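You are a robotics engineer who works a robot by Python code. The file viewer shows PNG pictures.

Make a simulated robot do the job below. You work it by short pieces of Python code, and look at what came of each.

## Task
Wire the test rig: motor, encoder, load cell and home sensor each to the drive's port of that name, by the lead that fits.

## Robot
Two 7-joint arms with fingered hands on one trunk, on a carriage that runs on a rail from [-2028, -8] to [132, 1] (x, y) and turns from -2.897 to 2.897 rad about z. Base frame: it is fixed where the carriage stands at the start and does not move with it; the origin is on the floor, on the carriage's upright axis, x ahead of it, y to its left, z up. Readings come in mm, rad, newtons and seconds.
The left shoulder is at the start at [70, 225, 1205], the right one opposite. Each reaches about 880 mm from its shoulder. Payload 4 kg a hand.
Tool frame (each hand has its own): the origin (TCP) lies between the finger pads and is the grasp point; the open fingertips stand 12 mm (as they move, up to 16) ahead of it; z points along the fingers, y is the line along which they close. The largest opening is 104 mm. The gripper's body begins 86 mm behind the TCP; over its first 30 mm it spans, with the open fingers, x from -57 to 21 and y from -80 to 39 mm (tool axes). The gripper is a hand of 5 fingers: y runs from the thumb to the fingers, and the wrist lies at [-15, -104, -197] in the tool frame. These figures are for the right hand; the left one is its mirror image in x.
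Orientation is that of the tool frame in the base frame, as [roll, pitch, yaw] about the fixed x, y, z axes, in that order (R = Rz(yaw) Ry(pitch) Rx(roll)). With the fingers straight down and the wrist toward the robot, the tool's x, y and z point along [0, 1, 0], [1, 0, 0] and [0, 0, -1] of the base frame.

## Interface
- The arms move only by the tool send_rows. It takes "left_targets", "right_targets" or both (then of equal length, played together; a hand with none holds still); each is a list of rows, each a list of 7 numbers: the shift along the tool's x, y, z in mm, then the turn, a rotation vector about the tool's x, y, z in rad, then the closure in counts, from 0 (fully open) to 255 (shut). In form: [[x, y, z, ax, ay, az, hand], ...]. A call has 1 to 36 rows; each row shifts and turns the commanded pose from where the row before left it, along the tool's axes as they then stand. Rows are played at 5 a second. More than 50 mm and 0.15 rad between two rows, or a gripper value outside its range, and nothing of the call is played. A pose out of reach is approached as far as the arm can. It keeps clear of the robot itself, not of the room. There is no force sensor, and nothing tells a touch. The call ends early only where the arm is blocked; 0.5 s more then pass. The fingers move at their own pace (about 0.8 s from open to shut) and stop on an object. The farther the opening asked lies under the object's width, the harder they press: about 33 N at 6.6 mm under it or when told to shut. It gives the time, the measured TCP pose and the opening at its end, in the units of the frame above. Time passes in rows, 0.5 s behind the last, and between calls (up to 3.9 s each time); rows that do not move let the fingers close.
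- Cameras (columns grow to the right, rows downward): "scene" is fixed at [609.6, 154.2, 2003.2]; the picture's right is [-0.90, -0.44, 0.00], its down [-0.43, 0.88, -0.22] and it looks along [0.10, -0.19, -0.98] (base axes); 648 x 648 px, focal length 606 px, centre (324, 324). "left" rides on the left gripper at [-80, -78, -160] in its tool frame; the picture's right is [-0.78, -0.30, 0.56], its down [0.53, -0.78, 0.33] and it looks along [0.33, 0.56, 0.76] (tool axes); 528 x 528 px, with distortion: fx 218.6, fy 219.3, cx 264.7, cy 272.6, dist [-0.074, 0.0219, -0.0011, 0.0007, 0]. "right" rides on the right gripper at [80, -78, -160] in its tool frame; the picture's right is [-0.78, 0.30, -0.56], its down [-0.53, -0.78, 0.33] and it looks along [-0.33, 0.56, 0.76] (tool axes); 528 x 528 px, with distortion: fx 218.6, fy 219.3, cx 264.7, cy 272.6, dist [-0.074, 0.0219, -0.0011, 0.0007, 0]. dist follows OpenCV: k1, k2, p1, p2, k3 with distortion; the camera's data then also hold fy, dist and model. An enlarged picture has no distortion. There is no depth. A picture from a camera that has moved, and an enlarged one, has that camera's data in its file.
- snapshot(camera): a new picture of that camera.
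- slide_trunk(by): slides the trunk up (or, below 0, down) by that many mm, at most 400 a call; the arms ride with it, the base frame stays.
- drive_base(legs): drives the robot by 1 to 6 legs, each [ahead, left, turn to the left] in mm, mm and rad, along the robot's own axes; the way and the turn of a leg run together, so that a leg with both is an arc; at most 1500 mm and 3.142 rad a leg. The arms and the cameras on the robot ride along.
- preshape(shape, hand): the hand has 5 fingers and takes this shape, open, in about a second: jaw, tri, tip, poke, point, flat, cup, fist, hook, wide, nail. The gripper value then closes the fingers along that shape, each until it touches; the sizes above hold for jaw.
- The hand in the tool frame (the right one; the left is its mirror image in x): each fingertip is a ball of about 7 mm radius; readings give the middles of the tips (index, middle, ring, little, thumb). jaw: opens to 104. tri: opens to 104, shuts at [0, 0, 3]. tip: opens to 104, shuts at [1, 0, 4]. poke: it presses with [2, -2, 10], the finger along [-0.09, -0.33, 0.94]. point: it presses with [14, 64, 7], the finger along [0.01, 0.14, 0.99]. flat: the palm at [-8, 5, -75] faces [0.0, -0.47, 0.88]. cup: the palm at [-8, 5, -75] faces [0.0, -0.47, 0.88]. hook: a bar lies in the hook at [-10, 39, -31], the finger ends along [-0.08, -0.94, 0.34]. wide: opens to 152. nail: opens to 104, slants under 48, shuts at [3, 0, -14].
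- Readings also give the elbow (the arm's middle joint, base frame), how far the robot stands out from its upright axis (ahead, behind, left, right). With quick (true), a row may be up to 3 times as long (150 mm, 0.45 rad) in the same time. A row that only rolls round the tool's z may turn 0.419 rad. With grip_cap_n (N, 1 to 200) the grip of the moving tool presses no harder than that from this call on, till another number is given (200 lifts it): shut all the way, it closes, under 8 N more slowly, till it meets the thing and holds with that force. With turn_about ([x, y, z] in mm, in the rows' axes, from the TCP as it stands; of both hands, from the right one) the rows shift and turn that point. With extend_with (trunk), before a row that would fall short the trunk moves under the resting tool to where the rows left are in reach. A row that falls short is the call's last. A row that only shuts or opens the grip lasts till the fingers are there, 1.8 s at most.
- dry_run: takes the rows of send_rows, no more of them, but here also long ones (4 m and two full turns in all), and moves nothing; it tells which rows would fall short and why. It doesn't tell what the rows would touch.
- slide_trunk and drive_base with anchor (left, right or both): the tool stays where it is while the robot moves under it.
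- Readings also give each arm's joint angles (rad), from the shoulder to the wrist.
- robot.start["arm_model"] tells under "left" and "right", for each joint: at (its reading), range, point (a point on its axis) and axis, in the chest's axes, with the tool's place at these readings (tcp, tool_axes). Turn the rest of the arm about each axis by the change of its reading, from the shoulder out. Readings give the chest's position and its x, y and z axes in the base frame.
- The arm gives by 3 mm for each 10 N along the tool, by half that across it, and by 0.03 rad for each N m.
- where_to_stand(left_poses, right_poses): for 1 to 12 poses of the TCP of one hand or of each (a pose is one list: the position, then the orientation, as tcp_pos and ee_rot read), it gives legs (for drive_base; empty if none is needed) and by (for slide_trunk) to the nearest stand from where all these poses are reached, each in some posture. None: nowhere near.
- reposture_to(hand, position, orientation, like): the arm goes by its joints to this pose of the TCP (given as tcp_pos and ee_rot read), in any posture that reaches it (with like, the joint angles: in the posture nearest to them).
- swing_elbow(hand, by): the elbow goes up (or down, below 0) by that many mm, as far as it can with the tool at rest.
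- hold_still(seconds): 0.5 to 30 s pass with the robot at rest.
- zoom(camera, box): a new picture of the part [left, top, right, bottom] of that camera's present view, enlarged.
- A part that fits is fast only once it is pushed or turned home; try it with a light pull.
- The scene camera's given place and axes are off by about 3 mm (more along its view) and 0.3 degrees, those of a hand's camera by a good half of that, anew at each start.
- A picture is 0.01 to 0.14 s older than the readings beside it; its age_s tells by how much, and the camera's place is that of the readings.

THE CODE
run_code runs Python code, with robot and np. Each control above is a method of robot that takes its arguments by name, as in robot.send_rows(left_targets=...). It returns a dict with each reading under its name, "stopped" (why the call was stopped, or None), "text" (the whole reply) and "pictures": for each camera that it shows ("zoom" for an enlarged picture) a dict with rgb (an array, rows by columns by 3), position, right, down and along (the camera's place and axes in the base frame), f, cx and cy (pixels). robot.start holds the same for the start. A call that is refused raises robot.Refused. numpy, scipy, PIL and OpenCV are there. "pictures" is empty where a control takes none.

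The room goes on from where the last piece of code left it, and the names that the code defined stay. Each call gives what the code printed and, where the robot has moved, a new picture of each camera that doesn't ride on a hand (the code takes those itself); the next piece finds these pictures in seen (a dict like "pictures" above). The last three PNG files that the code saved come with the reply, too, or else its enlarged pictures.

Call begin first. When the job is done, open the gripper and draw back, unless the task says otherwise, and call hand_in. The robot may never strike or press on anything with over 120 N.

Request:
begin()

```text
The code runs in /workdir/runs/start0.
t: 0.0
left_tcp_pos: [525.2, 133.9, 1235.6]
left_ee_rot: [-3.141, 0.001, 1.571]
left_width: 103.6
left_shape: jaw
left_fingertips: [[-6.3, 58.9, 3.2], [11.2, 58.6, 4.1], [27.8, 60.0, 0.0], [43.1, 56.6, -19.1], [0.3, -58.6, 2.1]]
left_joint angles: [1.681, 0.597, -0.965, 1.868, 1.208, -1.946, 1.068]
left_elbow: [359.1, 400.4, 1248.1]
right_tcp_pos: [456.1, -251.3, 1217.7]
right_ee_rot: [3.141, 0.0, 1.571]
right_width: 103.7
right_shape: jaw
right_fingertips: [[5.9, 58.1, 3.0], [-10.6, 58.5, 3.6], [-27.8, 59.0, -0.4], [-42.9, 57.1, -19.4], [0.1, -59.2, 2.1]]
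right_joint angles: [1.501, 0.963, -0.703, 2.135, 1.356, -1.974, 0.955]
right_elbow: [273.9, -498.8, 1205.6]
trunk travel left (down, up): [-700.0, 240.0]
robot x, y, heading: [-0.4, 0.0, -0.002]
stands out: [600.0, 2249.0, 479.0, 576.0]
chest position: [-1.0, 0.4, 1204.8]
chest axes: [[1.0, 0.0, 0.0], [0.0, 1.0, 0.0], [0.0, 0.0, 1.0]]
at 0 s; pictures: scene
```

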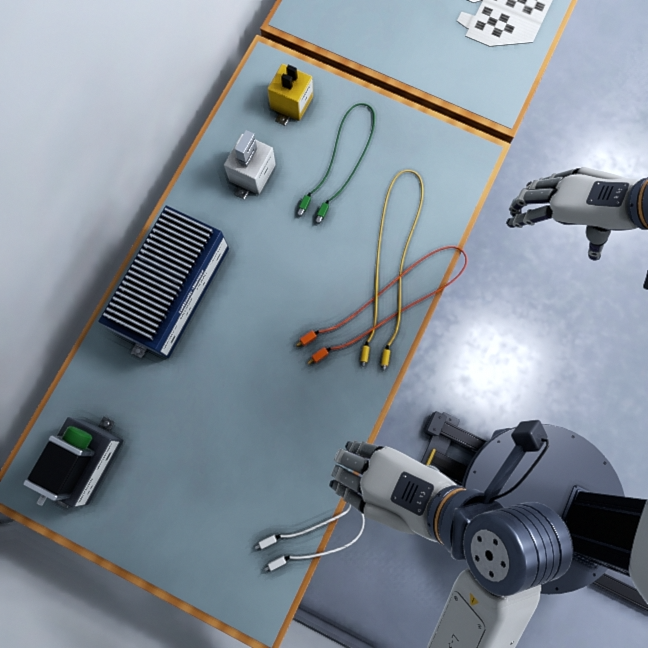

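```python
from PIL import Image
import json
print({k:v for k,v in robot.start.items() if k not in('pictures','text')})
p=robot.start['pictures']['scene']; print({k:v for k,v in p.items() if k!='rgb'})
def save(p,name): Image.fromarray(p['rgb']).save(name)
r=robot.snapshot(camera='left'); save(r['pictures']['left'],'l.png'); print({k:v for k,v in r['pictures']['left'].items() if k!='rgb'})
r=robot.snapshot(camera='right'); save(r['pictures']['right'],'r.png')
r=robot.zoom(camera='scene',box=[80,180,280,380]); save(r['pictures']['zoom'],'z.png'); print({k:v for k,v in r['pictures']['zoom'].items() if k!='rgb'}, r['pictures']['zoom']['rgb'].shape)
```

```text
{'stopped': None, 't': 0.0, 'left_tcp_pos': [525.2, 133.9, 1235.6], 'left_ee_rot': [-3.141, 0.001, 1.571], 'left_width': 103.6, 'left_shape': 'jaw', 'left_fingertips': [[-6.3, 58.9, 3.2], [11.2, 58.6, 4.1], [27.8, 60.0, 0.0], [43.1, 56.6, -19.1], [0.3, -58.6, 2.1]], 'left_joint angles': [1.681, 0.597, -0.965, 1.868, 1.208, -1.946, 1.068], 'left_elbow': [359.1, 400.4, 1248.1], 'right_tcp_pos': [456.1, -251.3, 1217.7], 'right_ee_rot': [3.141, 0.0, 1.571], 'right_width': 103.7, 'right_shape': 'jaw', 'right_fingertips': [[5.9, 58.1, 3.0], [-10.6, 58.5, 3.6], [-27.8, 59.0, -0.4], [-42.9, 57.1, -19.4], [0.1, -59.2, 2.1]], 'right_joint angles': [1.501, 0.963, -0.703, 2.135, 1.356, -1.974, 0.955], 'right_elbow': [273.9, -498.8, 1205.6], 'trunk travel left (down, up)': [-700.0, 240.0], 'robot x, y, heading': [-0.4, 0.0, -0.002], 'stands out': [600.0, 2249.0, 479.0, 576.0], 'chest position': [-1.0, 0.4, 1204.8], 'chest axes': [[1.0, 0.0, 0.0], [0.0, 1.0, 0.0], [0.0, 0.0, 1.0]], 'arm_model': {'left': {'at': [1.68023, 0.5962, -0.96552, 1.86803, 1.20847, -1.94552, 1.06744], 'range': [[-1.15192, 2.96706], [-0.40143, 2.56563], [-2.56563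, 2.56563], [0.03491, 2.51327], [-2.86234, 2.86234], [-2.00713, 2.00713], [-3.00197, 3.00197]], 'point': [[70.0, 155.0, 0.0], [70.0, 225.0, 0.0], [153.9, 282.3, 9.2], [357.6, 402.3, 43.1], [389.8, 325.6, 106.0], [419.9, 148.2, 228.4], [453.0, 148.2, 184.5]], 'axis': [[0.0, -1.0, 0.0], [-0.1093, 0.0, 0.994], [-0.8225, -0.5615, -0.0905], [0.4075, -0.4709, -0.7825], [-0.1384, 0.8151, -0.5626], [-0.6996, -0.4826, -0.527], [-0.6017, 0.0, 0.7988]], 'slides': [False, False, False, False, False, False, False], 'tcp': [524.3, 133.2, 31.2], 'tool_axes': [[-0.0002, 1.0, -0.0002], [1.0, 0.0002, -0.0002], [-0.0002, -0.0002, -1.0]]}, 'right': {'at': [1.50029, 0.9636, -0.70302, 2.13506, 1.35664, -1.97362, 0.95452], 'range': [[-1.15192, 2.96706], [-0.40143, 2.56563], [-2.56563, 2.56563], [0.03491, 2.51327], [-2.86234, 2.86234], [-2.00713, 2.00713], [-3.00197, 3.00197]], 'point': [[70.0, -155.0, 0.0], [70.0, -225.0, 0.0], [128.0, -308.8, -4.1], [275.1, -496.9, 0.8], [310.3, -429.9, 72.7], [351.3, -266.5, 210.4], [384.5, -266.5, 166.5]], 'axis': [[0.0, -1.0, 0.0], [-0.0704, 0.0, -0.9975], [0.5691, -0.8213, -0.0402], [-0.5794, -0.4352, 0.6891], [0.1886, 0.7509, 0.6329], [0.6516, -0.5779, 0.4914], [0.6019, -0.0003, -0.7985]], 'slides': [False, False, False, False, False, False, False], 'tcp': [455.8, -251.6, 13.1], 'tool_axes': [[0.0, 1.0, -0.0004], [1.0, 0.0, 0.0002], [0.0002, -0.0004, -1.0]]}}}
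{'position': array([ 609.6,  154.2, 2003.2]), 'right': array([-0.8978, -0.4404,  0.    ]), 'down': array([-0.43  ,  0.8765, -0.2162]), 'along': array([ 0.0952, -0.1941, -0.9764]), 'f': 605.7, 'cx': 324.0, 'cy': 324.0, 'age_s': 0.023}
{'position': array([ 447.7,   55.3, 1395.9]), 'right': array([-0.2955, -0.7755, -0.5581]), 'down': array([-0.7776,  0.5345, -0.3311]), 'along': array([ 0.555 ,  0.3362, -0.7608]), 'f': 218.6, 'cx': 264.7, 'cy': 272.6, 'fy': 219.3, 'dist': array([-0.074 ,  0.0219, -0.0011,  0.0007,  0.    ]), 'model': 'radial', 'age_s': 0.042}
{'position': array([ 609.6,  154.2, 2003.2]), 'right': array([-0.8978, -0.4404,  0.    ]), 'down': array([-0.43  ,  0.8765, -0.2162]), 'along': array([ 0.0952, -0.1941, -0.9764]), 'f': 1962.5, 'cx': 790.6, 'cy': 466.6, 'age_s': 0.023} (648, 648, 3)
at 0 s; pictures: l.png, r.png, z.png
```

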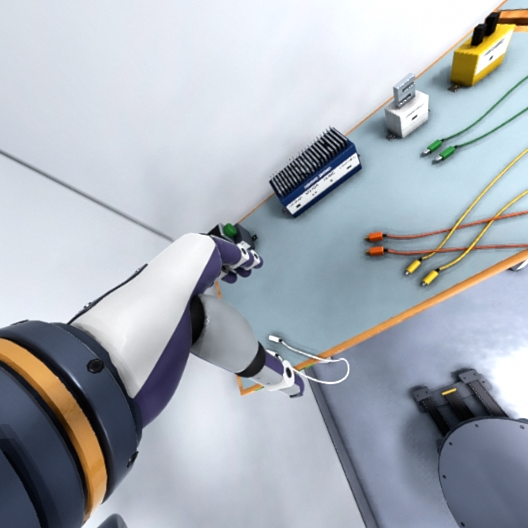

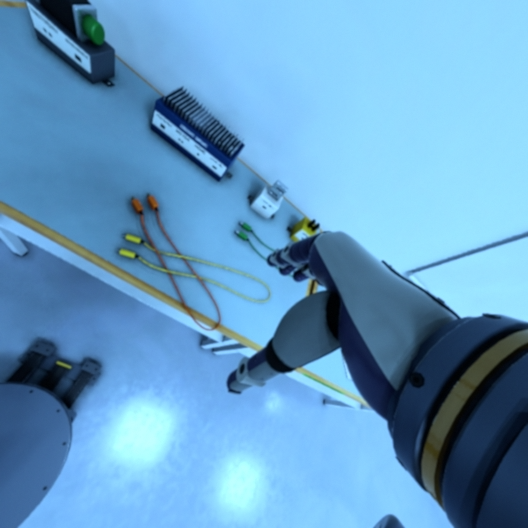

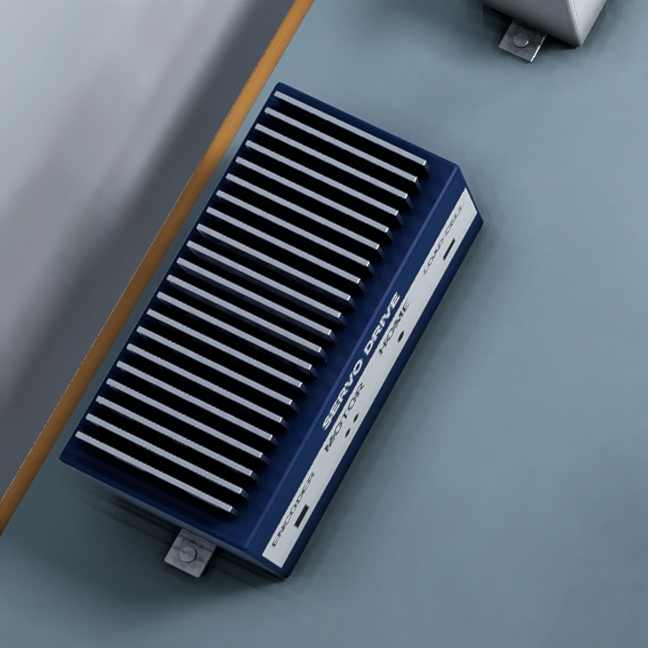

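```python
def zoom(cam,box,name=None):
    r=robot.zoom(camera=cam,box=box); p=r['pictures']['zoom']
    if name: save(p,name)
    return p
Z={}
Z['a']=zoom('scene',[285,305,405,425],'a.png')
Z['b']=zoom('scene',[255,145,365,255],'b.png')
Z['c']=zoom('scene',[240,490,350,600],'c.png')
```

```text
at 0 s; pictures: a.png, b.png, c.png
```

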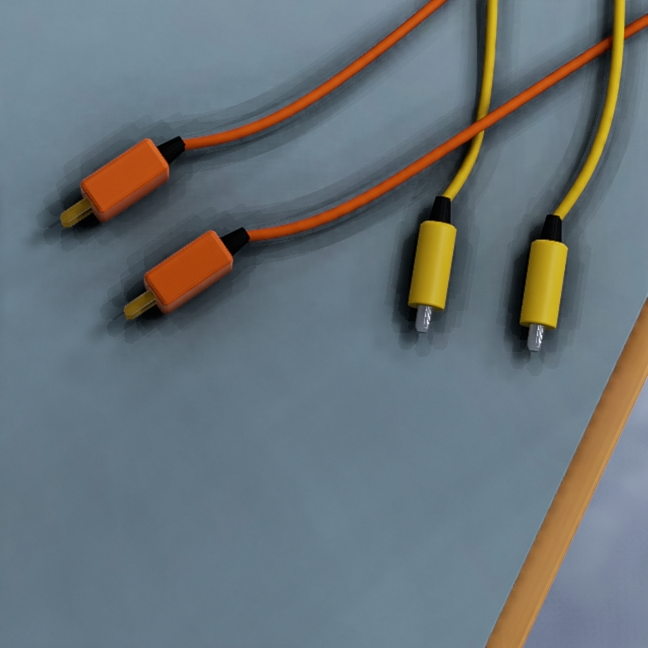

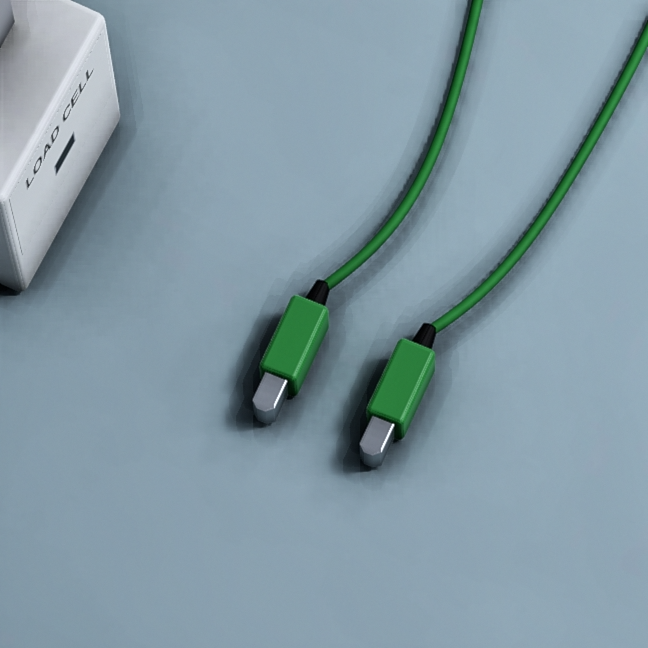

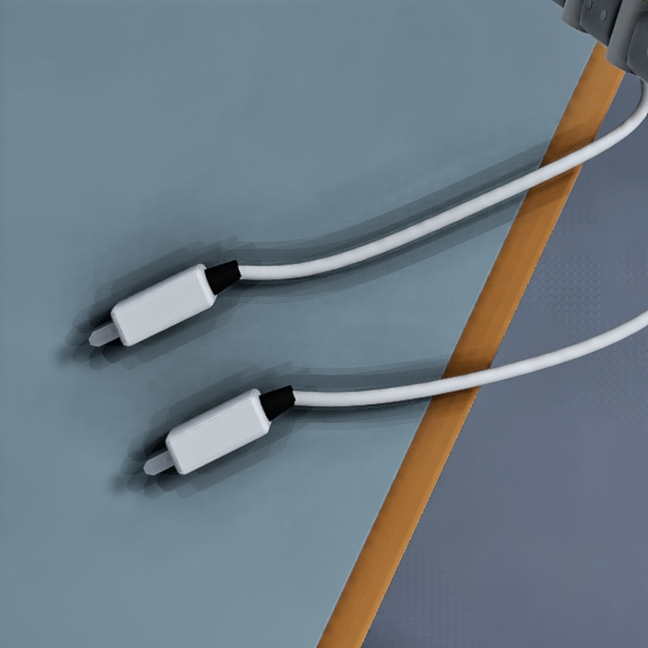

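```python
Z['d']=zoom('scene',[10,400,140,530],'a.png')
Z['e']=zoom('scene',[200,55,350,205],'b.png')
Z['f']=zoom('left',[265,120,375,230],'c.png')
```

```text
at 0 s; pictures: a.png, b.png, c.png
```

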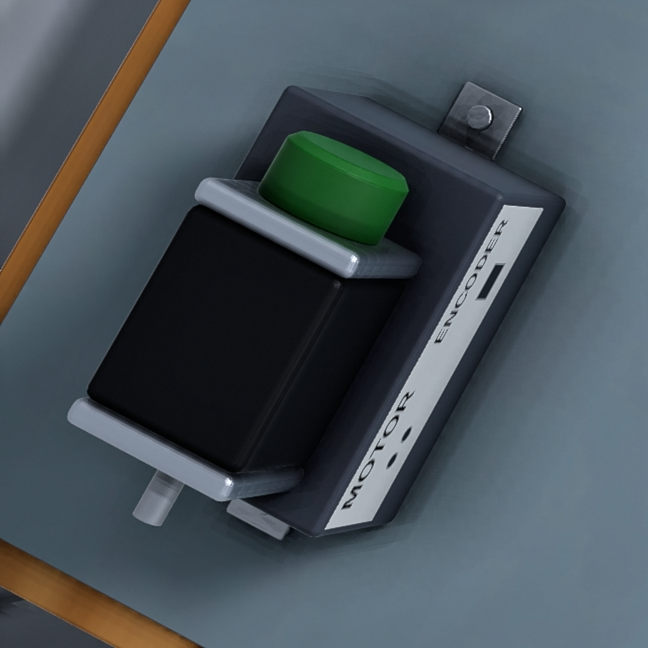

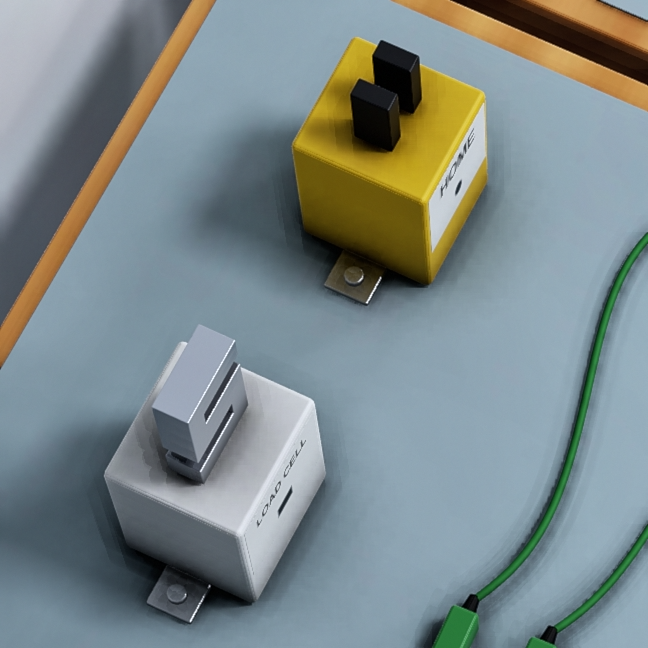

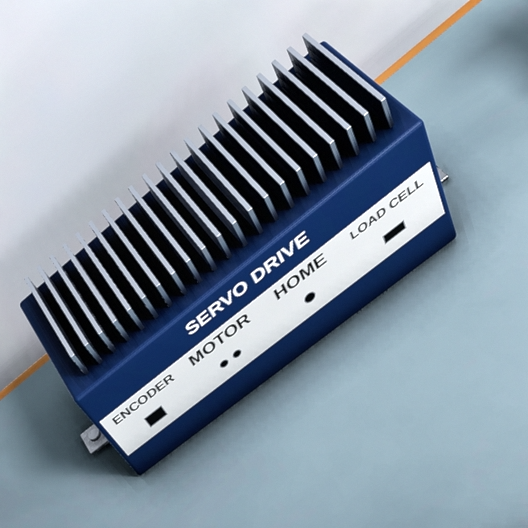

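```python
Z['l1']=zoom('left',[355,215,455,315],'a.png')
Z['l2']=zoom('left',[400,110,480,190],'b.png')
Z['l3']=zoom('left',[250,315,330,395],'c.png')
```

```text
at 0 s; pictures: a.png, b.png, c.png
```

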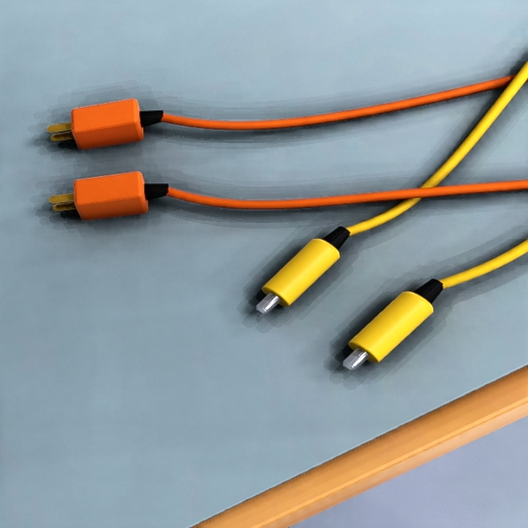

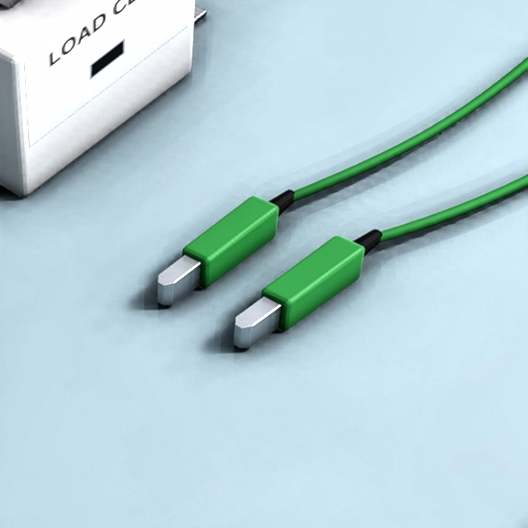

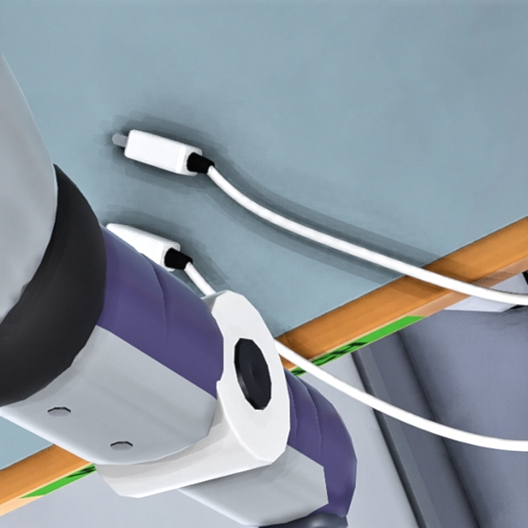

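```python
Z['r1']=zoom('right',[105,180,195,270],'a.png')
Z['r2']=zoom('right',[140,80,250,190],'b.png')
Z['r3']=zoom('right',[220,170,320,270],'c.png')
```

```text
at 0 s; pictures: a.png, b.png, c.png
```

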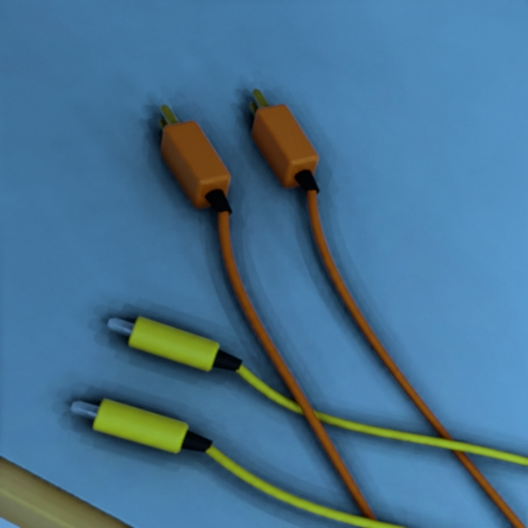

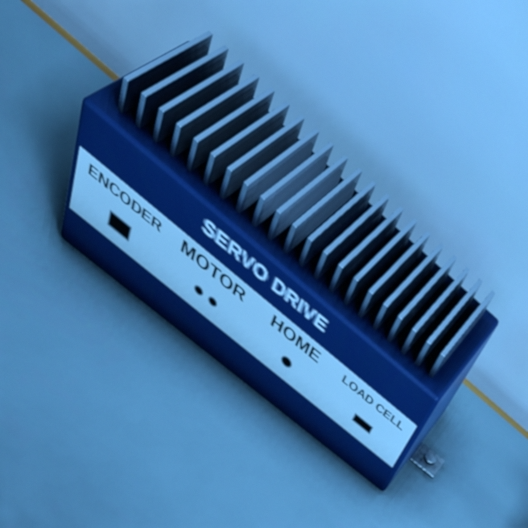

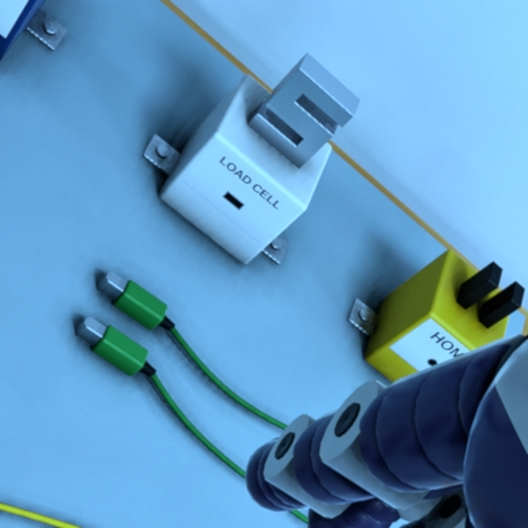

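```python
import cv2
from scipy.spatial.transform import Rotation as Rot
np.set_printoptions(precision=2,suppress=True,linewidth=150)
def ray(p,u,v):
    fy=p.get('fy',p['f'])
    if p.get('dist') is not None and np.any(p['dist']):
        K=np.array([[p['f'],0,p['cx']],[0,fy,p['cy']],[0,0,1.]])
        x,y=cv2.undistortPoints(np.array([[[u,v]]],float),K,np.array(p['dist']))[0,0]
    else: x=(u-p['cx'])/p['f']; y=(v-p['cy'])/fy
    d=np.array(p['right'])*x+np.array(p['down'])*y+np.array(p['along'])
    return np.array(p['position'],float),d/np.linalg.norm(d)
def tri(*obs):
    A=np.zeros((3,3));b=np.zeros(3);rs=[]
    for p,u,v in obs:
        o,d=ray(p,u,v);M=np.eye(3)-np.outer(d,d);A+=M;b+=M@o;rs.append((o,d))
    X=np.linalg.solve(A,b)
    return X,np.array([np.linalg.norm(np.cross(X-o,d)) for o,d in rs])
def onz(p,u,v,z):
    o,d=ray(p,u,v); return o+d*(z-o[2])/d[2]
def proj(p,X):
    X=np.array(X,float)-np.array(p['position']);x=X@p['right'];y=X@p['down'];z=X@p['along']
    x=x/z;y=y/z
    if p.get('dist') is not None and np.any(p['dist']):
        k1,k2,p1,p2,k3=p['dist'];r2=x*x+y*y;f=1+k1*r2+k2*r2*r2
        x,y=x*f+2*p1*x*y+p2*(r2+2*x*x),y*f+p1*(r2+2*y*y)+2*p2*x*y
    return np.array([p['cx']+p['f']*x,p['cy']+p.get('fy',p['f'])*y])
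Z['drv']=zoom('scene',[80,180,280,380])
print({k:v for k,v in Z['f'].items() if k!='rgb'})
print('enc',*tri((Z['drv'],302,517),(Z['f'],156,416),(Z['r2'],120,226)))
print('mot1',*tri((Z['drv'],348,433),(Z['f'],224,363),(Z['r2'],199,290)))
print('mot2',*tri((Z['drv'],356,418),(Z['f'],237,354),(Z['r2'],213,301)))
print('home',*tri((Z['drv'],401,336),(Z['f'],310,297),(Z['r2'],287,362)))
print('lc',*tri((Z['drv'],449,249),(Z['f'],395,232),(Z['r2'],362,423)))
print('lc dev',*tri((Z['e'],285,501),(Z['l2'],108,60),(Z['r3'],234,200)))
print('or1 boot',*tri((Z['a'],184,144),(Z['l1'],163,117),(Z['r1'],311,191)))
print('or2 boot',*tri((Z['a'],247,235),(Z['l1'],168,190),(Z['r1'],224,211)))
print('y1 boot',*tri((Z['a'],444,197),(Z['l1'],348,231),(Z['r1'],241,366)))
print('y2 boot',*tri((Z['a'],554,216),(Z['l1'],441,284),(Z['r1'],210,447)))
print('y1 tip',*tri((Z['a'],422,332),(Z['l1'],259,310),(Z['r1'],109,323)))
print('y2 tip',*tri((Z['a'],534,350),(Z['l1'],346,367),(Z['r1'],72,406)))
print('g1 boot',*tri((Z['b'],323,283),(Z['l2'],293,195),(Z['r3'],171,327)))
print('g2 boot',*tri((Z['b'],431,326),(Z['l2'],380,235),(Z['r3'],152,373)))
print('w boot',*tri((Z['c'],294,396),(Z['l3'],211,168)))
print('w boot',*tri((Z['c'],240,270),(Z['l3'],211,168)))
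print('tab corner',*tri((Z['drv'],284,577),(Z['f'],141,476),(Z['r2'],62,237)))
print('tab corner',*tri((Z['drv'],483,222),(Z['f'],456,237),(Z['r2'],384,490)))
```

```text
{'position': array([ 447.7,   55.3, 1395.9]), 'right': array([-0.3 , -0.78, -0.56]), 'down': array([-0.78,  0.53, -0.33]), 'along': array([ 0.56,  0.34, -0.76]), 'f': 993.5, 'cx': 1.7, 'cy': 721.4, 'age_s': 0.042}
enc [960.44  85.88 886.09] [2.3  4.72 2.97]
mot1 [960.79  30.51 886.15] [2.54 4.79 2.81]
mot2 [961.03  20.57 885.76] [2.61 4.97 3.01]
home [961.7  -35.13 885.12] [2.65 4.81 2.81]
lc [961.73 -95.35 885.11] [2.58 4.42 2.54]
lc dev [ 963.1  -297.19  884.02] [2.46 4.6  3.3 ]
or1 boot [724.26 -53.73 855.74] [2.49 3.97 2.33]
or2 boot [689.46 -34.03 855.96] [2.35 3.91 2.48]
y1 boot [632.42 -78.95 849.17] [2.13 3.58 2.53]
y2 boot [593.92 -90.31 848.22] [2.04 3.27 2.29]
y1 tip [618.9  -31.17 849.43] [2.34 3.5  2.06]
y2 tip [580.19 -42.68 849.07] [2.46 3.5  1.92]
g1 boot [ 870.   -306.24  851.38] [2.36 3.55 2.16]
g2 boot [ 829.29 -308.26  851.56] [2.4  3.52 2.2 ]
w boot [600.21 320.97 875.25] [16.83 16.83]
w boot [617.16 312.06 862.9 ] [2.82 2.82]
tab corner [964.67 120.47 843.9 ] [2.75 4.92 2.62]
tab corner [ 963.79 -129.36  846.25] [2.42 4.97 3.69]
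at 0 s; pictures: 017_zoom.png
```

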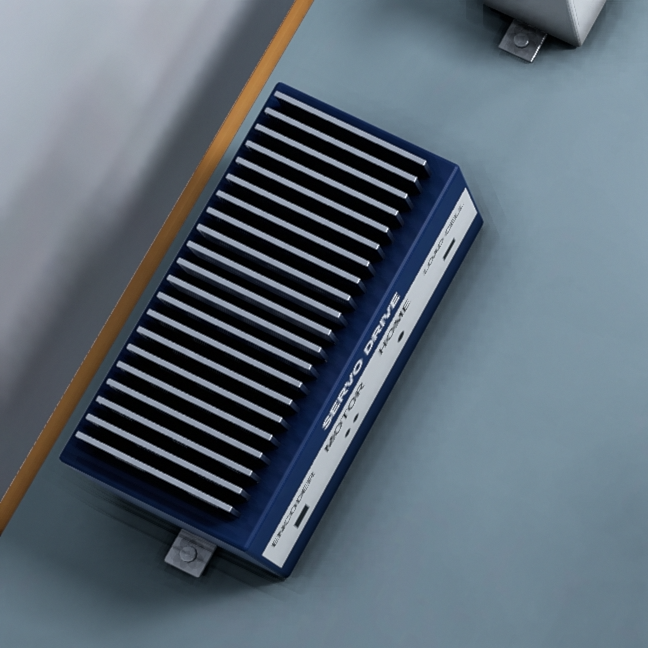

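```python
S=dict(robot.start)
def upd(r):
    for k,v in r.items():
        if k not in('pictures','text'): S[k]=v
    if r.get('stopped'): print('STOPPED:',r['stopped'])
    return r
for sh in ['tri','tip','nail']:
    r=upd(robot.preshape(shape=sh,hand='right')); print(sh,r['right_fingertips'],r['right_width'])
    r=upd(robot.send_rows(right_targets=[[0,0,0,0,0,0,215]])); print(sh,r['right_fingertips'],r['right_width'])
    p=robot.snapshot(camera='right')['pictures']['right']; save(p,sh+'.png')
print(r['text'])
```

```text
tri [[8.7, 58.0, 2.7], [-9.0, 59.5, 4.1], [-25.5, -7.4, -50.1], [-36.3, -9.7, -54.8], [0.1, -59.2, 2.1]] 102.1
tri [[8.5, 13.6, 3.8], [-8.6, 15.4, 3.9], [-25.3, -6.1, -55.2], [-36.4, -7.7, -62.7], [0.2, -16.0, 2.2]] 14.7
tip [[0.9, 57.6, 3.0], [-8.8, -4.0, -44.0], [-25.3, -6.1, -55.2], [-36.4, -7.7, -62.7], [-0.2, -58.7, 2.4]] 98.5
tip [[1.4, 13.4, 3.6], [-8.8, -4.2, -48.2], [-25.8, -6.5, -56.1], [-36.0, -7.8, -61.8], [0.9, -13.9, 3.0]] 12.8
nail [[-0.1, 58.1, 2.9], [-9.5, -2.3, -47.2], [-25.2, -6.4, -54.5], [-36.0, -7.8, -61.8], [0.5, -58.9, 1.9]] 97.4
nail [[3.6, 15.7, -14.2], [-8.9, -4.1, -48.0], [-25.2, -6.4, -54.5], [-36.7, -7.9, -61.6], [1.9, -16.3, -15.4]] 16.9
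t: 9.1
left_tcp_pos: [525.2, 133.9, 1235.7]
left_ee_rot: [-3.141, 0.001, 1.571]
left_width: 103.6
left_shape: jaw
left_fingertips: [[-6.3, 58.9, 3.2], [11.2, 58.6, 4.1], [27.8, 60.0, 0.0], [43.1, 56.6, -19.1], [0.3, -58.6, 2.1]]
left_joint angles: [1.681, 0.597, -0.965, 1.868, 1.208, -1.946, 1.068]
left_elbow: [359.1, 400.4, 1248.1]
right_tcp_pos: [456.1, -251.3, 1217.7]
right_ee_rot: [3.141, 0.0, 1.571]
right_width: 16.9
right_shape: nail
right_fingertips: [[3.6, 15.7, -14.2], [-8.9, -4.1, -48.0], [-25.2, -6.4, -54.5], [-36.7, -7.9, -61.6], [1.9, -16.3, -15.4]]
right_joint angles: [1.501, 0.963, -0.703, 2.135, 1.356, -1.974, 0.955]
right_elbow: [273.9, -498.8, 1205.6]
right joints allow a turn about the tool's z of: [2.443, -3.491]
trunk travel left (down, up): [-700.0, 240.0]
robot x, y, heading: [-0.4, 0.0, -0.002]
stands out: [600.0, 2249.0, 479.0, 576.0]
chest position: [-1.0, 0.4, 1204.8]
chest axes: [[1.0, 0.0, 0.0], [0.0, 1.0, 0.0], [0.0, 0.0, 1.0]]
at 9 s; pictures: scene, tri.png, tip.png, nail.png
```

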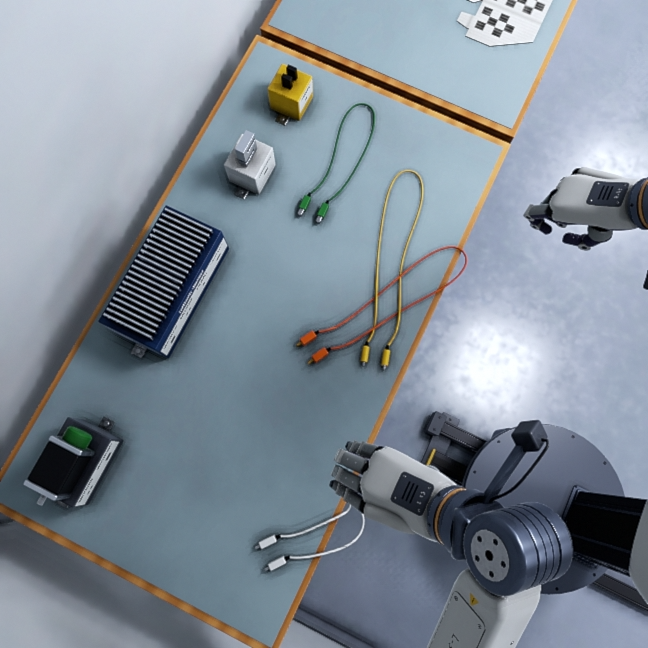

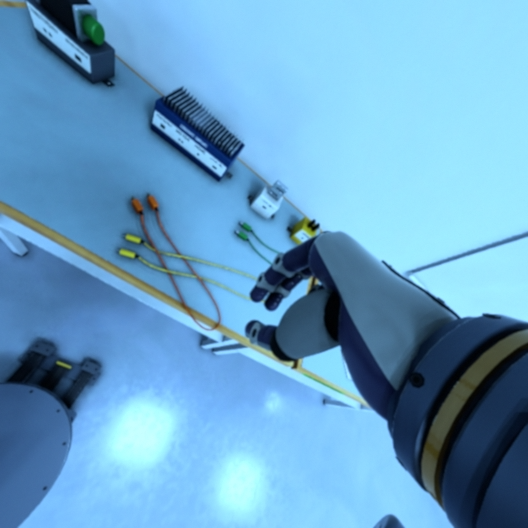

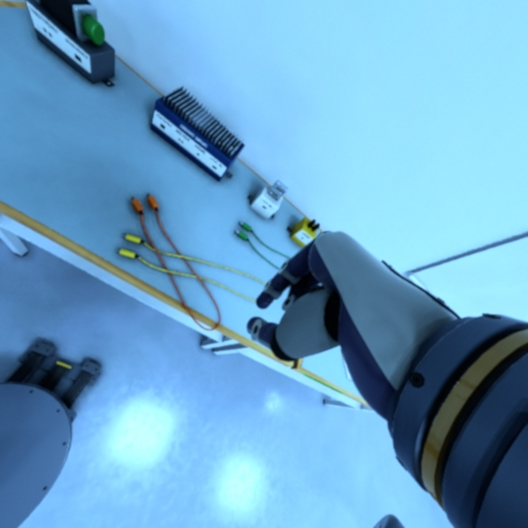

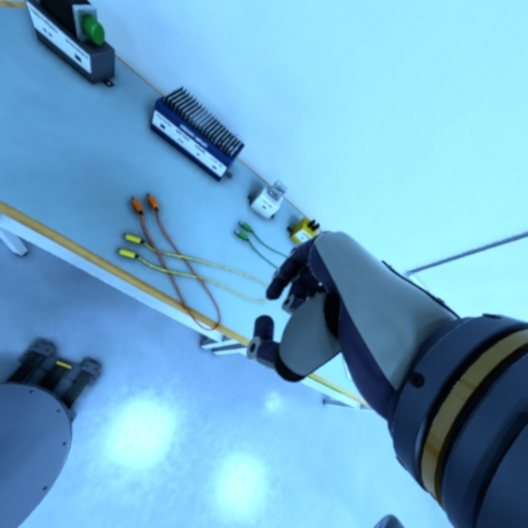

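```python
from scipy.optimize import least_squares
AM=robot.start['arm_model']
def fk_chest(h,q,full=False):
    m=AM[h];R=np.eye(3);t=np.zeros(3);pts=[]
    for i in range(7):
        a=np.array(m['axis'][i]);a=a/np.linalg.norm(a);p=np.array(m['point'][i])
        pts.append(R@p+t)
        Ri=Rot.from_rotvec(a*(q[i]-m['at'][i])).as_matrix()
        t=R@(p-Ri@p)+t;R=R@Ri
    P=R@np.array(m['tcp'])+t;T=R@np.array(m['tool_axes']).T
    return (P,T,pts) if full else (P,T)
def chest(x=None,hd=None,z=None):
    if x is None: return np.array(S['chest position']),np.array(S['chest axes']).T
    return np.array([x,0,z]),Rot.from_euler('z',hd).as_matrix()
def fk(h,q,ch=None):
    c,C=ch or chest();P,T,pts=fk_chest(h,q,True);return c+C@P,C@T,[c+C@p for p in pts]
def ik(h,P,R,q0,ch=None,w=0.5):
    ch=ch or chest();rg=np.array(AM[h]['range']);q0=np.clip(q0,rg[:,0]+.03,rg[:,1]-.03)
    def f(q):
        p,T,_=fk(h,q,ch);return np.r_[p-P,200*Rot.from_matrix(T@R.T).as_rotvec(),w*(q-q0)]
    s=least_squares(f,q0,bounds=(rg[:,0]+.02,rg[:,1]-.02),max_nfev=60)
    return s.x,np.linalg.norm(s.fun[:6])
def pose(h): return np.array(S[h+'_tcp_pos'],float),Rot.from_euler('xyz',S[h+'_ee_rot']).as_matrix()
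def eul(R): return Rot.from_matrix(R).as_euler('xyz')
def Rx(d): return Rot.from_euler('x',d,degrees=True).as_matrix()
def Ry(d): return Rot.from_euler('y',d,degrees=True).as_matrix()
def Rz(d): return Rot.from_euler('z',d,degrees=True).as_matrix()
R0=np.array([[0,1,0],[1,0,0],[0,0,-1.]]).T
G={'left':0,'right':215}
def mkrows(P0,Ra,P1,Rb,g,step=30,astep=0.12,n=None):
    rv=Rot.from_matrix(Ra.T@Rb).as_rotvec()
    if n is None: n=int(max(1,np.ceil(np.linalg.norm(P1-P0)/step),np.ceil(np.linalg.norm(rv)/astep)))
    rows=[];Rc=Ra.copy();dR=Rot.from_rotvec(rv/n).as_matrix()
    for i in range(n):
        rows.append([float(v) for v in np.r_[Rc.T@((P1-P0)/n),rv/n]]+[g]);Rc=Rc@dR
    return rows
def send(h,rows,**kw):
    for i in range(0,len(rows),36):
        r=upd(robot.send_rows(**{h+'_targets':rows[i:i+36]},**kw))
        if r.get('stopped'): break
    return r
def goto(h,P,R=None,step=30,astep=0.12,verbose=True,**kw):
    P0,Ra=pose(h);P=np.array(P,float);R=Ra if R is None else R
    r=send(h,mkrows(P0,Ra,P,R,G[h],step,astep),**kw)
    P1,R1=pose(h)
    if verbose: print(h,'at',P1,'err',P1-P,'rot err deg',np.degrees(Rot.from_matrix(R1@R.T).as_rotvec()),'w',S[h+'_width'],'q',S[h+'_joint angles'])
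    return r
def dry(h,*wps):
    P0,Ra=pose(h);rows=[]
    for P,R in wps:
        P=np.array(P,float);rows+=mkrows(P0,Ra,P,R,G[h],45,0.14);P0,Ra=P,R
    r=robot.dry_run(**{h+'_targets':rows[:36]});print(len(rows),r['text'][:900]);return r
def grip(h,g,**kw):
    G[h]=int(g);r=send(h,[[0,0,0,0,0,0,int(g)]],**kw);print(h,'width',S[h+'_width'],S[h+'_fingertips']);return r
def snap(cam,name=None):
    p=robot.snapshot(camera=cam)['pictures'][cam]
    if name: save(p,name)
    return p
def zat(cam,X,half=44,name=None):
    p=snap(cam);u,v=proj(p,X);W=p['rgb'].shape[0]
    u=int(round(np.clip(u,half,W-half)));v=int(round(np.clip(v,half,W-half)))
    z=zoom(cam,[u-half,v-half,u+half,v+half],name)
    if cam!='scene': z['tool']=pose(cam)
    z['cam']=cam
    return z
for h in('left','right'): print(fk(h,S[h+'_joint angles'])[:2])
sc=seen['scene']
for n,(u,v) in dict(c1=(257,35),c2=(512,143),c3=(277,648),c4=(0,505),w1=(265,544),w2=(275,564),or1=(307,338),or2=(319,356),y1=(365,354),y2=(386,357),g1=(304,204),g2=(322,211),orl=(467,258),yl=(408,170),gl=(364,104)).items(): print(n,onz(sc,u,v,846))
print('home dev',onz(Z['e'],459,187,885),'enc dev',onz(Z['d'],490,282,885),'mot dev',onz(Z['d'],399,447,885),'lc',onz(Z['e'],285,501,885),'drv enc',onz(Z['drv'],302,517,885))
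```

```text
(array([ 523.39,  134.07, 1236.55]), array([[-0.,  1.,  0.],
       [ 1.,  0., -0.],
       [-0.,  0., -1.]]))
(array([ 454.88, -251.1 , 1218.21]), array([[ 0.,  1.,  0.],
       [ 1., -0., -0.],
       [-0.,  0., -1.]]))
c1 [1139.24 -592.66  846.  ]
c2 [ 539.84 -598.04  846.  ]
c3 [540.56 481.56 846.  ]
c4 [1106.44  491.47  846.  ]
w1 [638.64 337.56 846.  ]
w2 [606.82 359.94 846.  ]
or1 [739.85 -36.21 846.  ]
or2 [703.19 -14.68 846.  ]
y1 [624.99 -57.4  846.  ]
y2 [586.03 -69.97 846.  ]
g1 [ 869.95 -283.62  846.  ]
g2 [ 830.13 -286.11  846.  ]
orl [ 524.7  -323.79  846.  ]
yl [ 710.09 -446.14  846.  ]
gl [ 857.17 -543.75  846.  ]
home dev [ 961.3  -479.68  885.  ] enc dev [960.02 323.04 885.  ] mot dev [959.87 387.17 885.  ] lc [ 961.23 -298.72  885.  ] drv enc [959.97  83.66 885.  ]
at 9 s; pictures: none, as the robot has not moved
```

```python
upd(robot.preshape(shape='tri',hand='left')); upd(robot.preshape(shape='tri',hand='right'))
G['left']=190;G['right']=190
dry('left',([600,200,960],R0))
goto('left',[600,200,960],R0)
p=snap('left','l.png')
Z['w1']=zat('left',[625,350,853],44,'a.png')
Z['m1']=zat('left',[960,355,885],44,'b.png')
```

```text
7 every row is in reach
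left fingertips at the last pose, as now bent (base frame): [[657.0, 192.0, 957.0], [658.0, 209.0, 956.0], [592.0, 225.0, 1015.0], [591.0, 237.0, 1022.0], [539.0, 200.0, 958.0]]
left at [598.8 199.2 959.4] err [-1.2 -0.8 -0.6] rot err deg [-0.06  0.15  0.01] w 24.3 q [1.285, 0.85, -1.307, 1.859, 0.862, -1.309, 1.023]
at 14 s; pictures: scene, l.png, a.png, b.png
```

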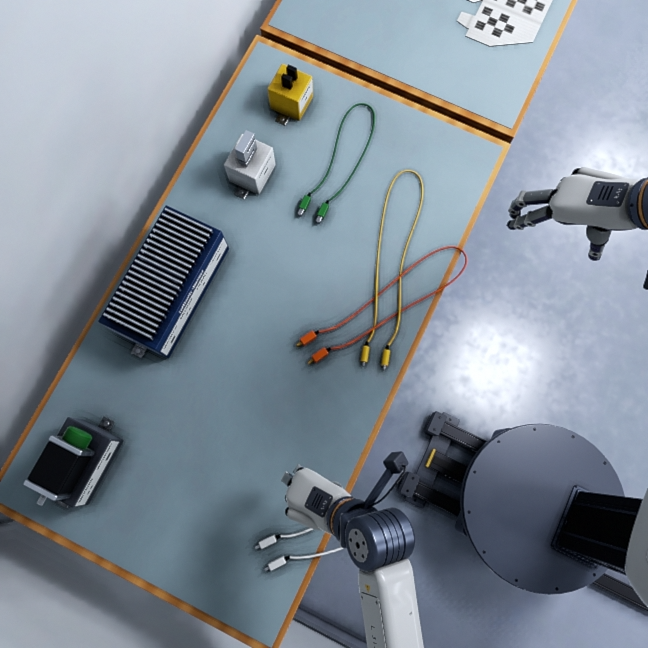

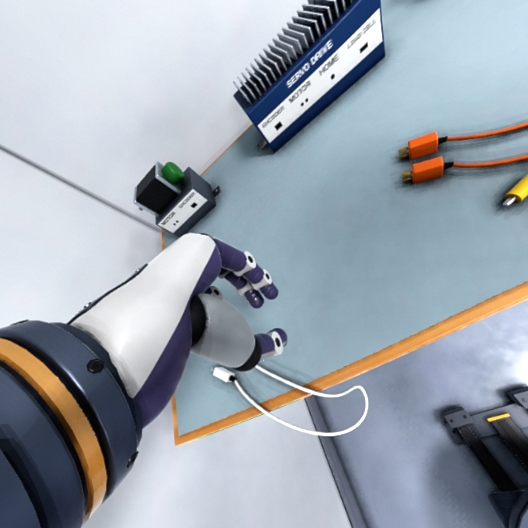

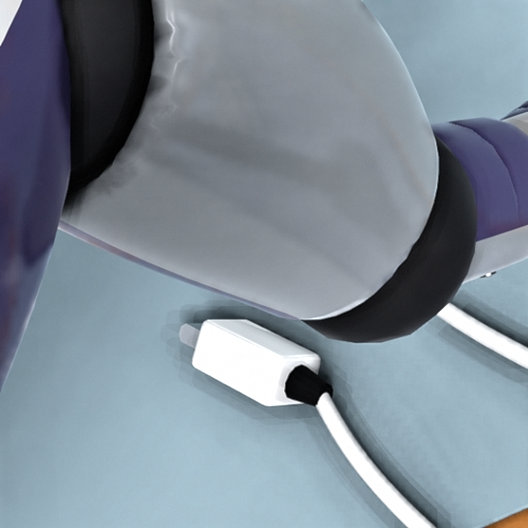

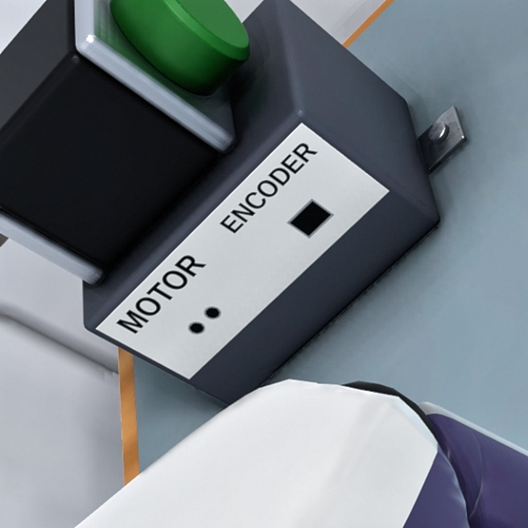

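```python
Z['o1']=zat('left',[722,-25,853],44,'a.png')
Z['d1']=zat('left',[961,55,885],44,'b.png')
Z['d2']=zat('left',[961,-65,885],44,'c.png')
```

```text
at 14 s; pictures: a.png, b.png, c.png
```

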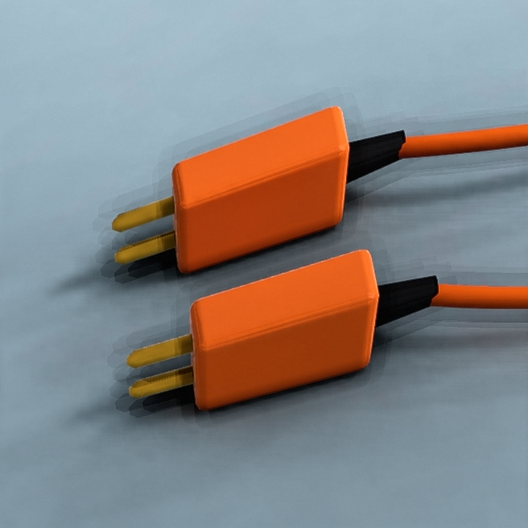

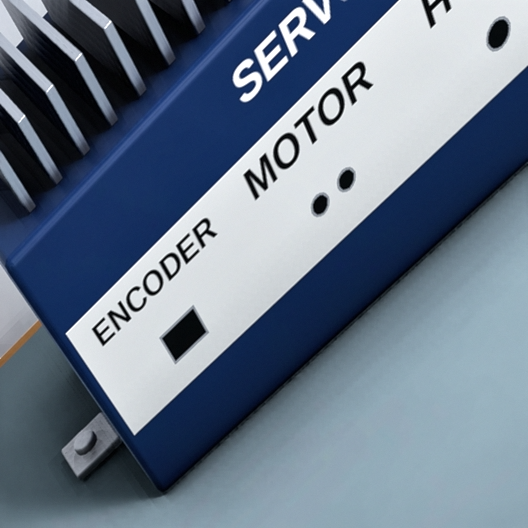

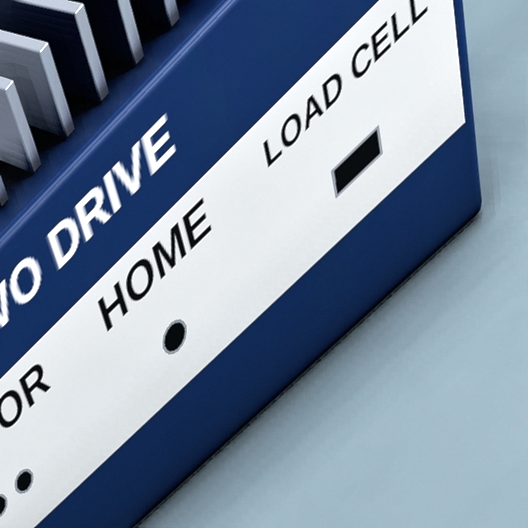

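```python
def onplane(p,u,v,X0,n):
    o,d=ray(p,u,v);n=np.array(n,float);return o+d*((np.array(X0)-o)@n)/(d@n)
def onx(p,u,v,x=961): return onplane(p,u,v,[x,0,0],[1,0,0])
for n,p,pts in [('enc',Z['d1'],[(162,335),(194,305),(208,332),(175,363)]),('mot',Z['d1'],[(320,205),(346,180),(498,33)]),('lc',Z['d2'],[(332,170),(380,126),(381,157),(336,198)]),('home',Z['d2'],[(175,336),(167,350),(184,322)]),('encdev',Z['m1'],[(289,221),(312,200),(333,214),(309,237)]),('motdev',Z['m1'],[(196,328),(212,313)])]:
    print(n,np.array([onx(p,*q) for q in pts]).tolist())
# orange plug 1
for n,a,b in [('top pin',(62,222),(112,225)),('boot',(184,144),(403,144)),('top f far',(80,183),(173,168)),('top f near',(104,212),(183,198)),('top b near',(168,168),(348,145)),('top b far',(148,139),(338,106))]:
    print(n,*tri((Z['a'],*a),(Z['o1'],*b)))
```

```text
enc [[961.0, 92.13562664924865, 892.3570039594858], [961.0, 78.71615017907872, 892.1358695052593], [961.0, 79.11757948822523, 881.9323082792605], [961.0, 93.25096865126007, 882.0336200168156]]
mot [[961.0, 30.724359017159216, 886.9575707367846], [961.0, 20.672741196930303, 886.9798315807124], [961.0, -34.84867691732602, 887.2961934830221]]
lc [[961.0, -88.27739609509884, 890.4332721922907], [961.0, -103.10471760753522, 889.9600251929514], [961.0, -102.1200779200063, 883.0083943018478], [961.0, -88.00055657171187, 883.4264752362674]]
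home [[961.0, -35.13394453624802, 887.0305912891886], [961.0, -31.803162856553982, 885.5573604076101], [961.0, -38.69737450219991, 888.2663025932642]]
encdev [[961.0, 333.6040830425409, 892.1150281098297], [961.0, 320.54967378034263, 891.7734088625185], [961.0, 320.1549316466744, 881.8500704152716], [961.0, 334.3837626472112, 881.7977018493175]]
motdev [[961.0, 397.8995571038416, 886.9002271048306], [961.0, 387.76507568654114, 886.800908415182]]
top pin [749.12  -9.93 863.23] [0.49 0.49]
boot [723.34 -55.35 857.99] [0.37 0.37]
top f far [749.44 -24.71 866.14] [0.66 0.66]
top f near [736.67 -18.45 870.45] [0.65 0.65]
top b near [723.43 -43.27 868.61] [0.2 0.2]
top b far [734.67 -49.63 867.34] [0.37 0.37]
at 14 s; pictures: none, as the robot has not moved
```

```python
dry('left',([470,500,930],R0))
goto('left',[470,500,930],R0)
p=snap('left','l.png')
Z['w2']=zat('left',[625,350,853],44,'a.png')
Z['d3']=zat('left',[961,55,885],44)
Z['d4']=zat('left',[961,-65,885],44)
Z['m2']=zat('left',[960,355,885],44,'b.png')
```

```text
8 every row is in reach
left fingertips at the last pose, as now bent (base frame): [[490.0, 492.0, 926.0], [490.0, 509.0, 927.0], [463.0, 525.0, 986.0], [462.0, 537.0, 992.0], [449.0, 500.0, 928.0]]
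STOPPED: stopped in row 8 (left hand): the arm was blocked; the commanded pose is now the measured one
left at [531.8 353.1 943.7] err [  61.8 -146.9   13.7] rot err deg [ 0.06 -0.03 -0.16] w 24.3 q [1.122, 1.321, -1.253, 2.0, 0.976, -1.021, 0.803]
at 16 s; pictures: scene, l.png, a.png, b.png
```

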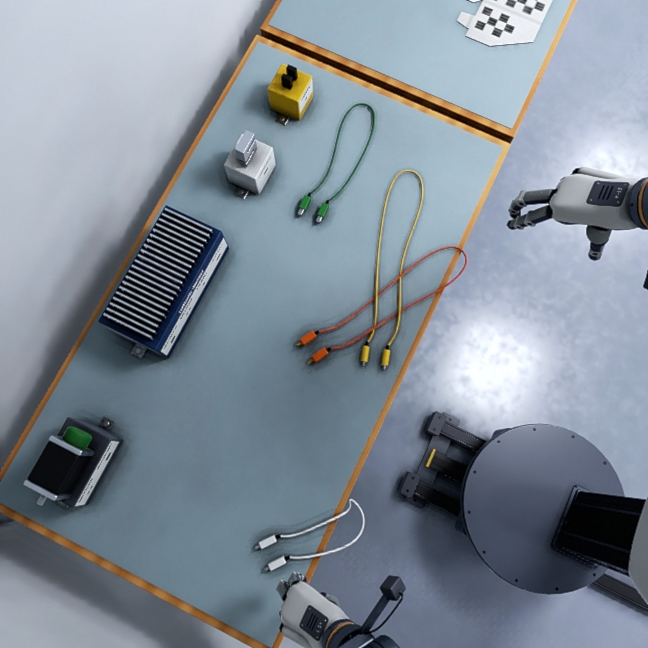

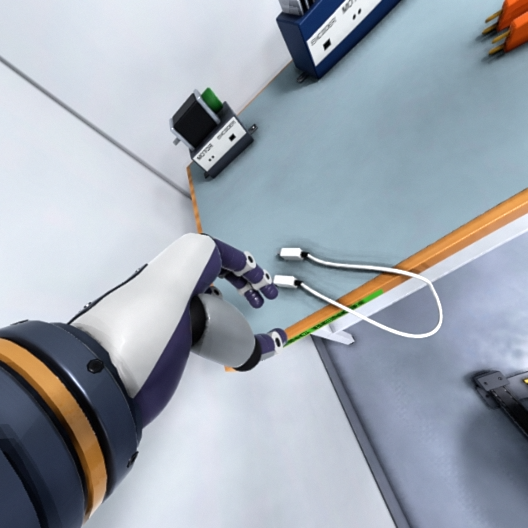

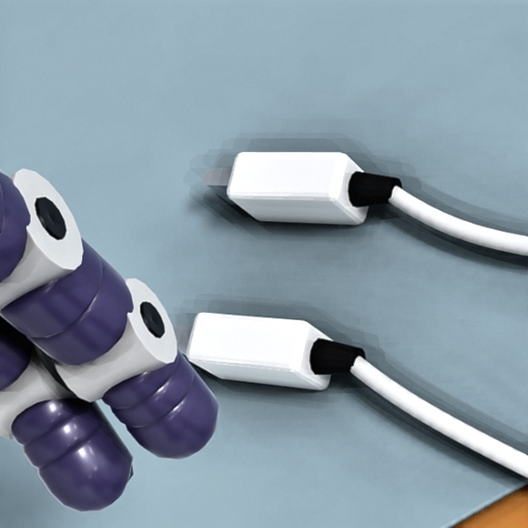

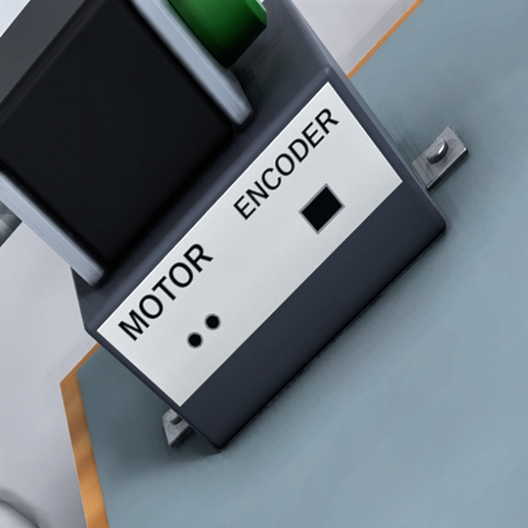

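```python
print(S['left_elbow'],S['stands out'],S['chest position'])
print('wall foot (left cam)',onz(p,315,345,0),onz(p,385,527,0),onz(p,320,345,0),onz(p,395,527,0))
print('wall foot (scene)',onz(seen['scene'],298,612,0),onz(seen['scene'],360,645,0),onz(seen['scene'],298,620,0))
q,e=ik('left',np.array([470,500,930.]),R0,np.array(S['left_joint angles']));print(q,e,fk('left',q)[2])
```

```text
[167.1, 552.4, 1162.6] [590.0, 2249.0, 620.0, 579.0] [-0.4, -1.0, 1203.5]
wall foot (left cam) [704.81 640.71   0.  ] [ 26.69 675.45   0.  ] [693.81 616.47   0.  ] [ 24.21 641.02   0.  ]
wall foot (scene) [478.33 602.59   0.  ] [267.99 602.66   0.  ] [468.16 622.84   0.  ]
[ 1.07  1.66 -1.34  1.88  1.32 -0.68  0.35] 0.0028687652542442863 [array([  69.57,  154.01, 1203.58]), array([  69.55,  224.01, 1203.61]), array([  61.14,  325.58, 1208.2 ]), array([  60.82,  564.35, 1213.62]), array([ 161.2 ,  561.82, 1185.45]), array([ 365.57,  514.96, 1127.19]), array([ 398.67,  514.98, 1083.29])]
at 16 s; pictures: none, as the robot has not moved
```

```python
r=dry('left',([600,200,980],R0)); print([k for k in r.keys()])
goto('left',[600,200,980],R0,step=20)
print(S['left_elbow'],S['stands out'])
```

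```text
4 every row is in reach
left fingertips at the last pose, as now bent (base frame): [[620.0, 191.0, 975.0], [620.0, 208.0, 976.0], [594.0, 225.0, 1035.0], [593.0, 237.0, 1041.0], [579.0, 200.0, 977.0]]
['stopped', 'text', 'every row is in reach', 'left fingertips at the last pose, as now bent (base frame)', 'pictures']
left at [601.3 200.8 981.4] err [1.3 0.8 1.4] rot err deg [ 0.17  0.09 -0.1 ] w 24.3 q [1.276, 0.843, -1.255, 1.859, 0.876, -1.347, 0.993]
[305.2, 467.0, 1136.2] [659.0, 2249.0, 540.0, 578.0]
at 18 s; pictures: scene
```

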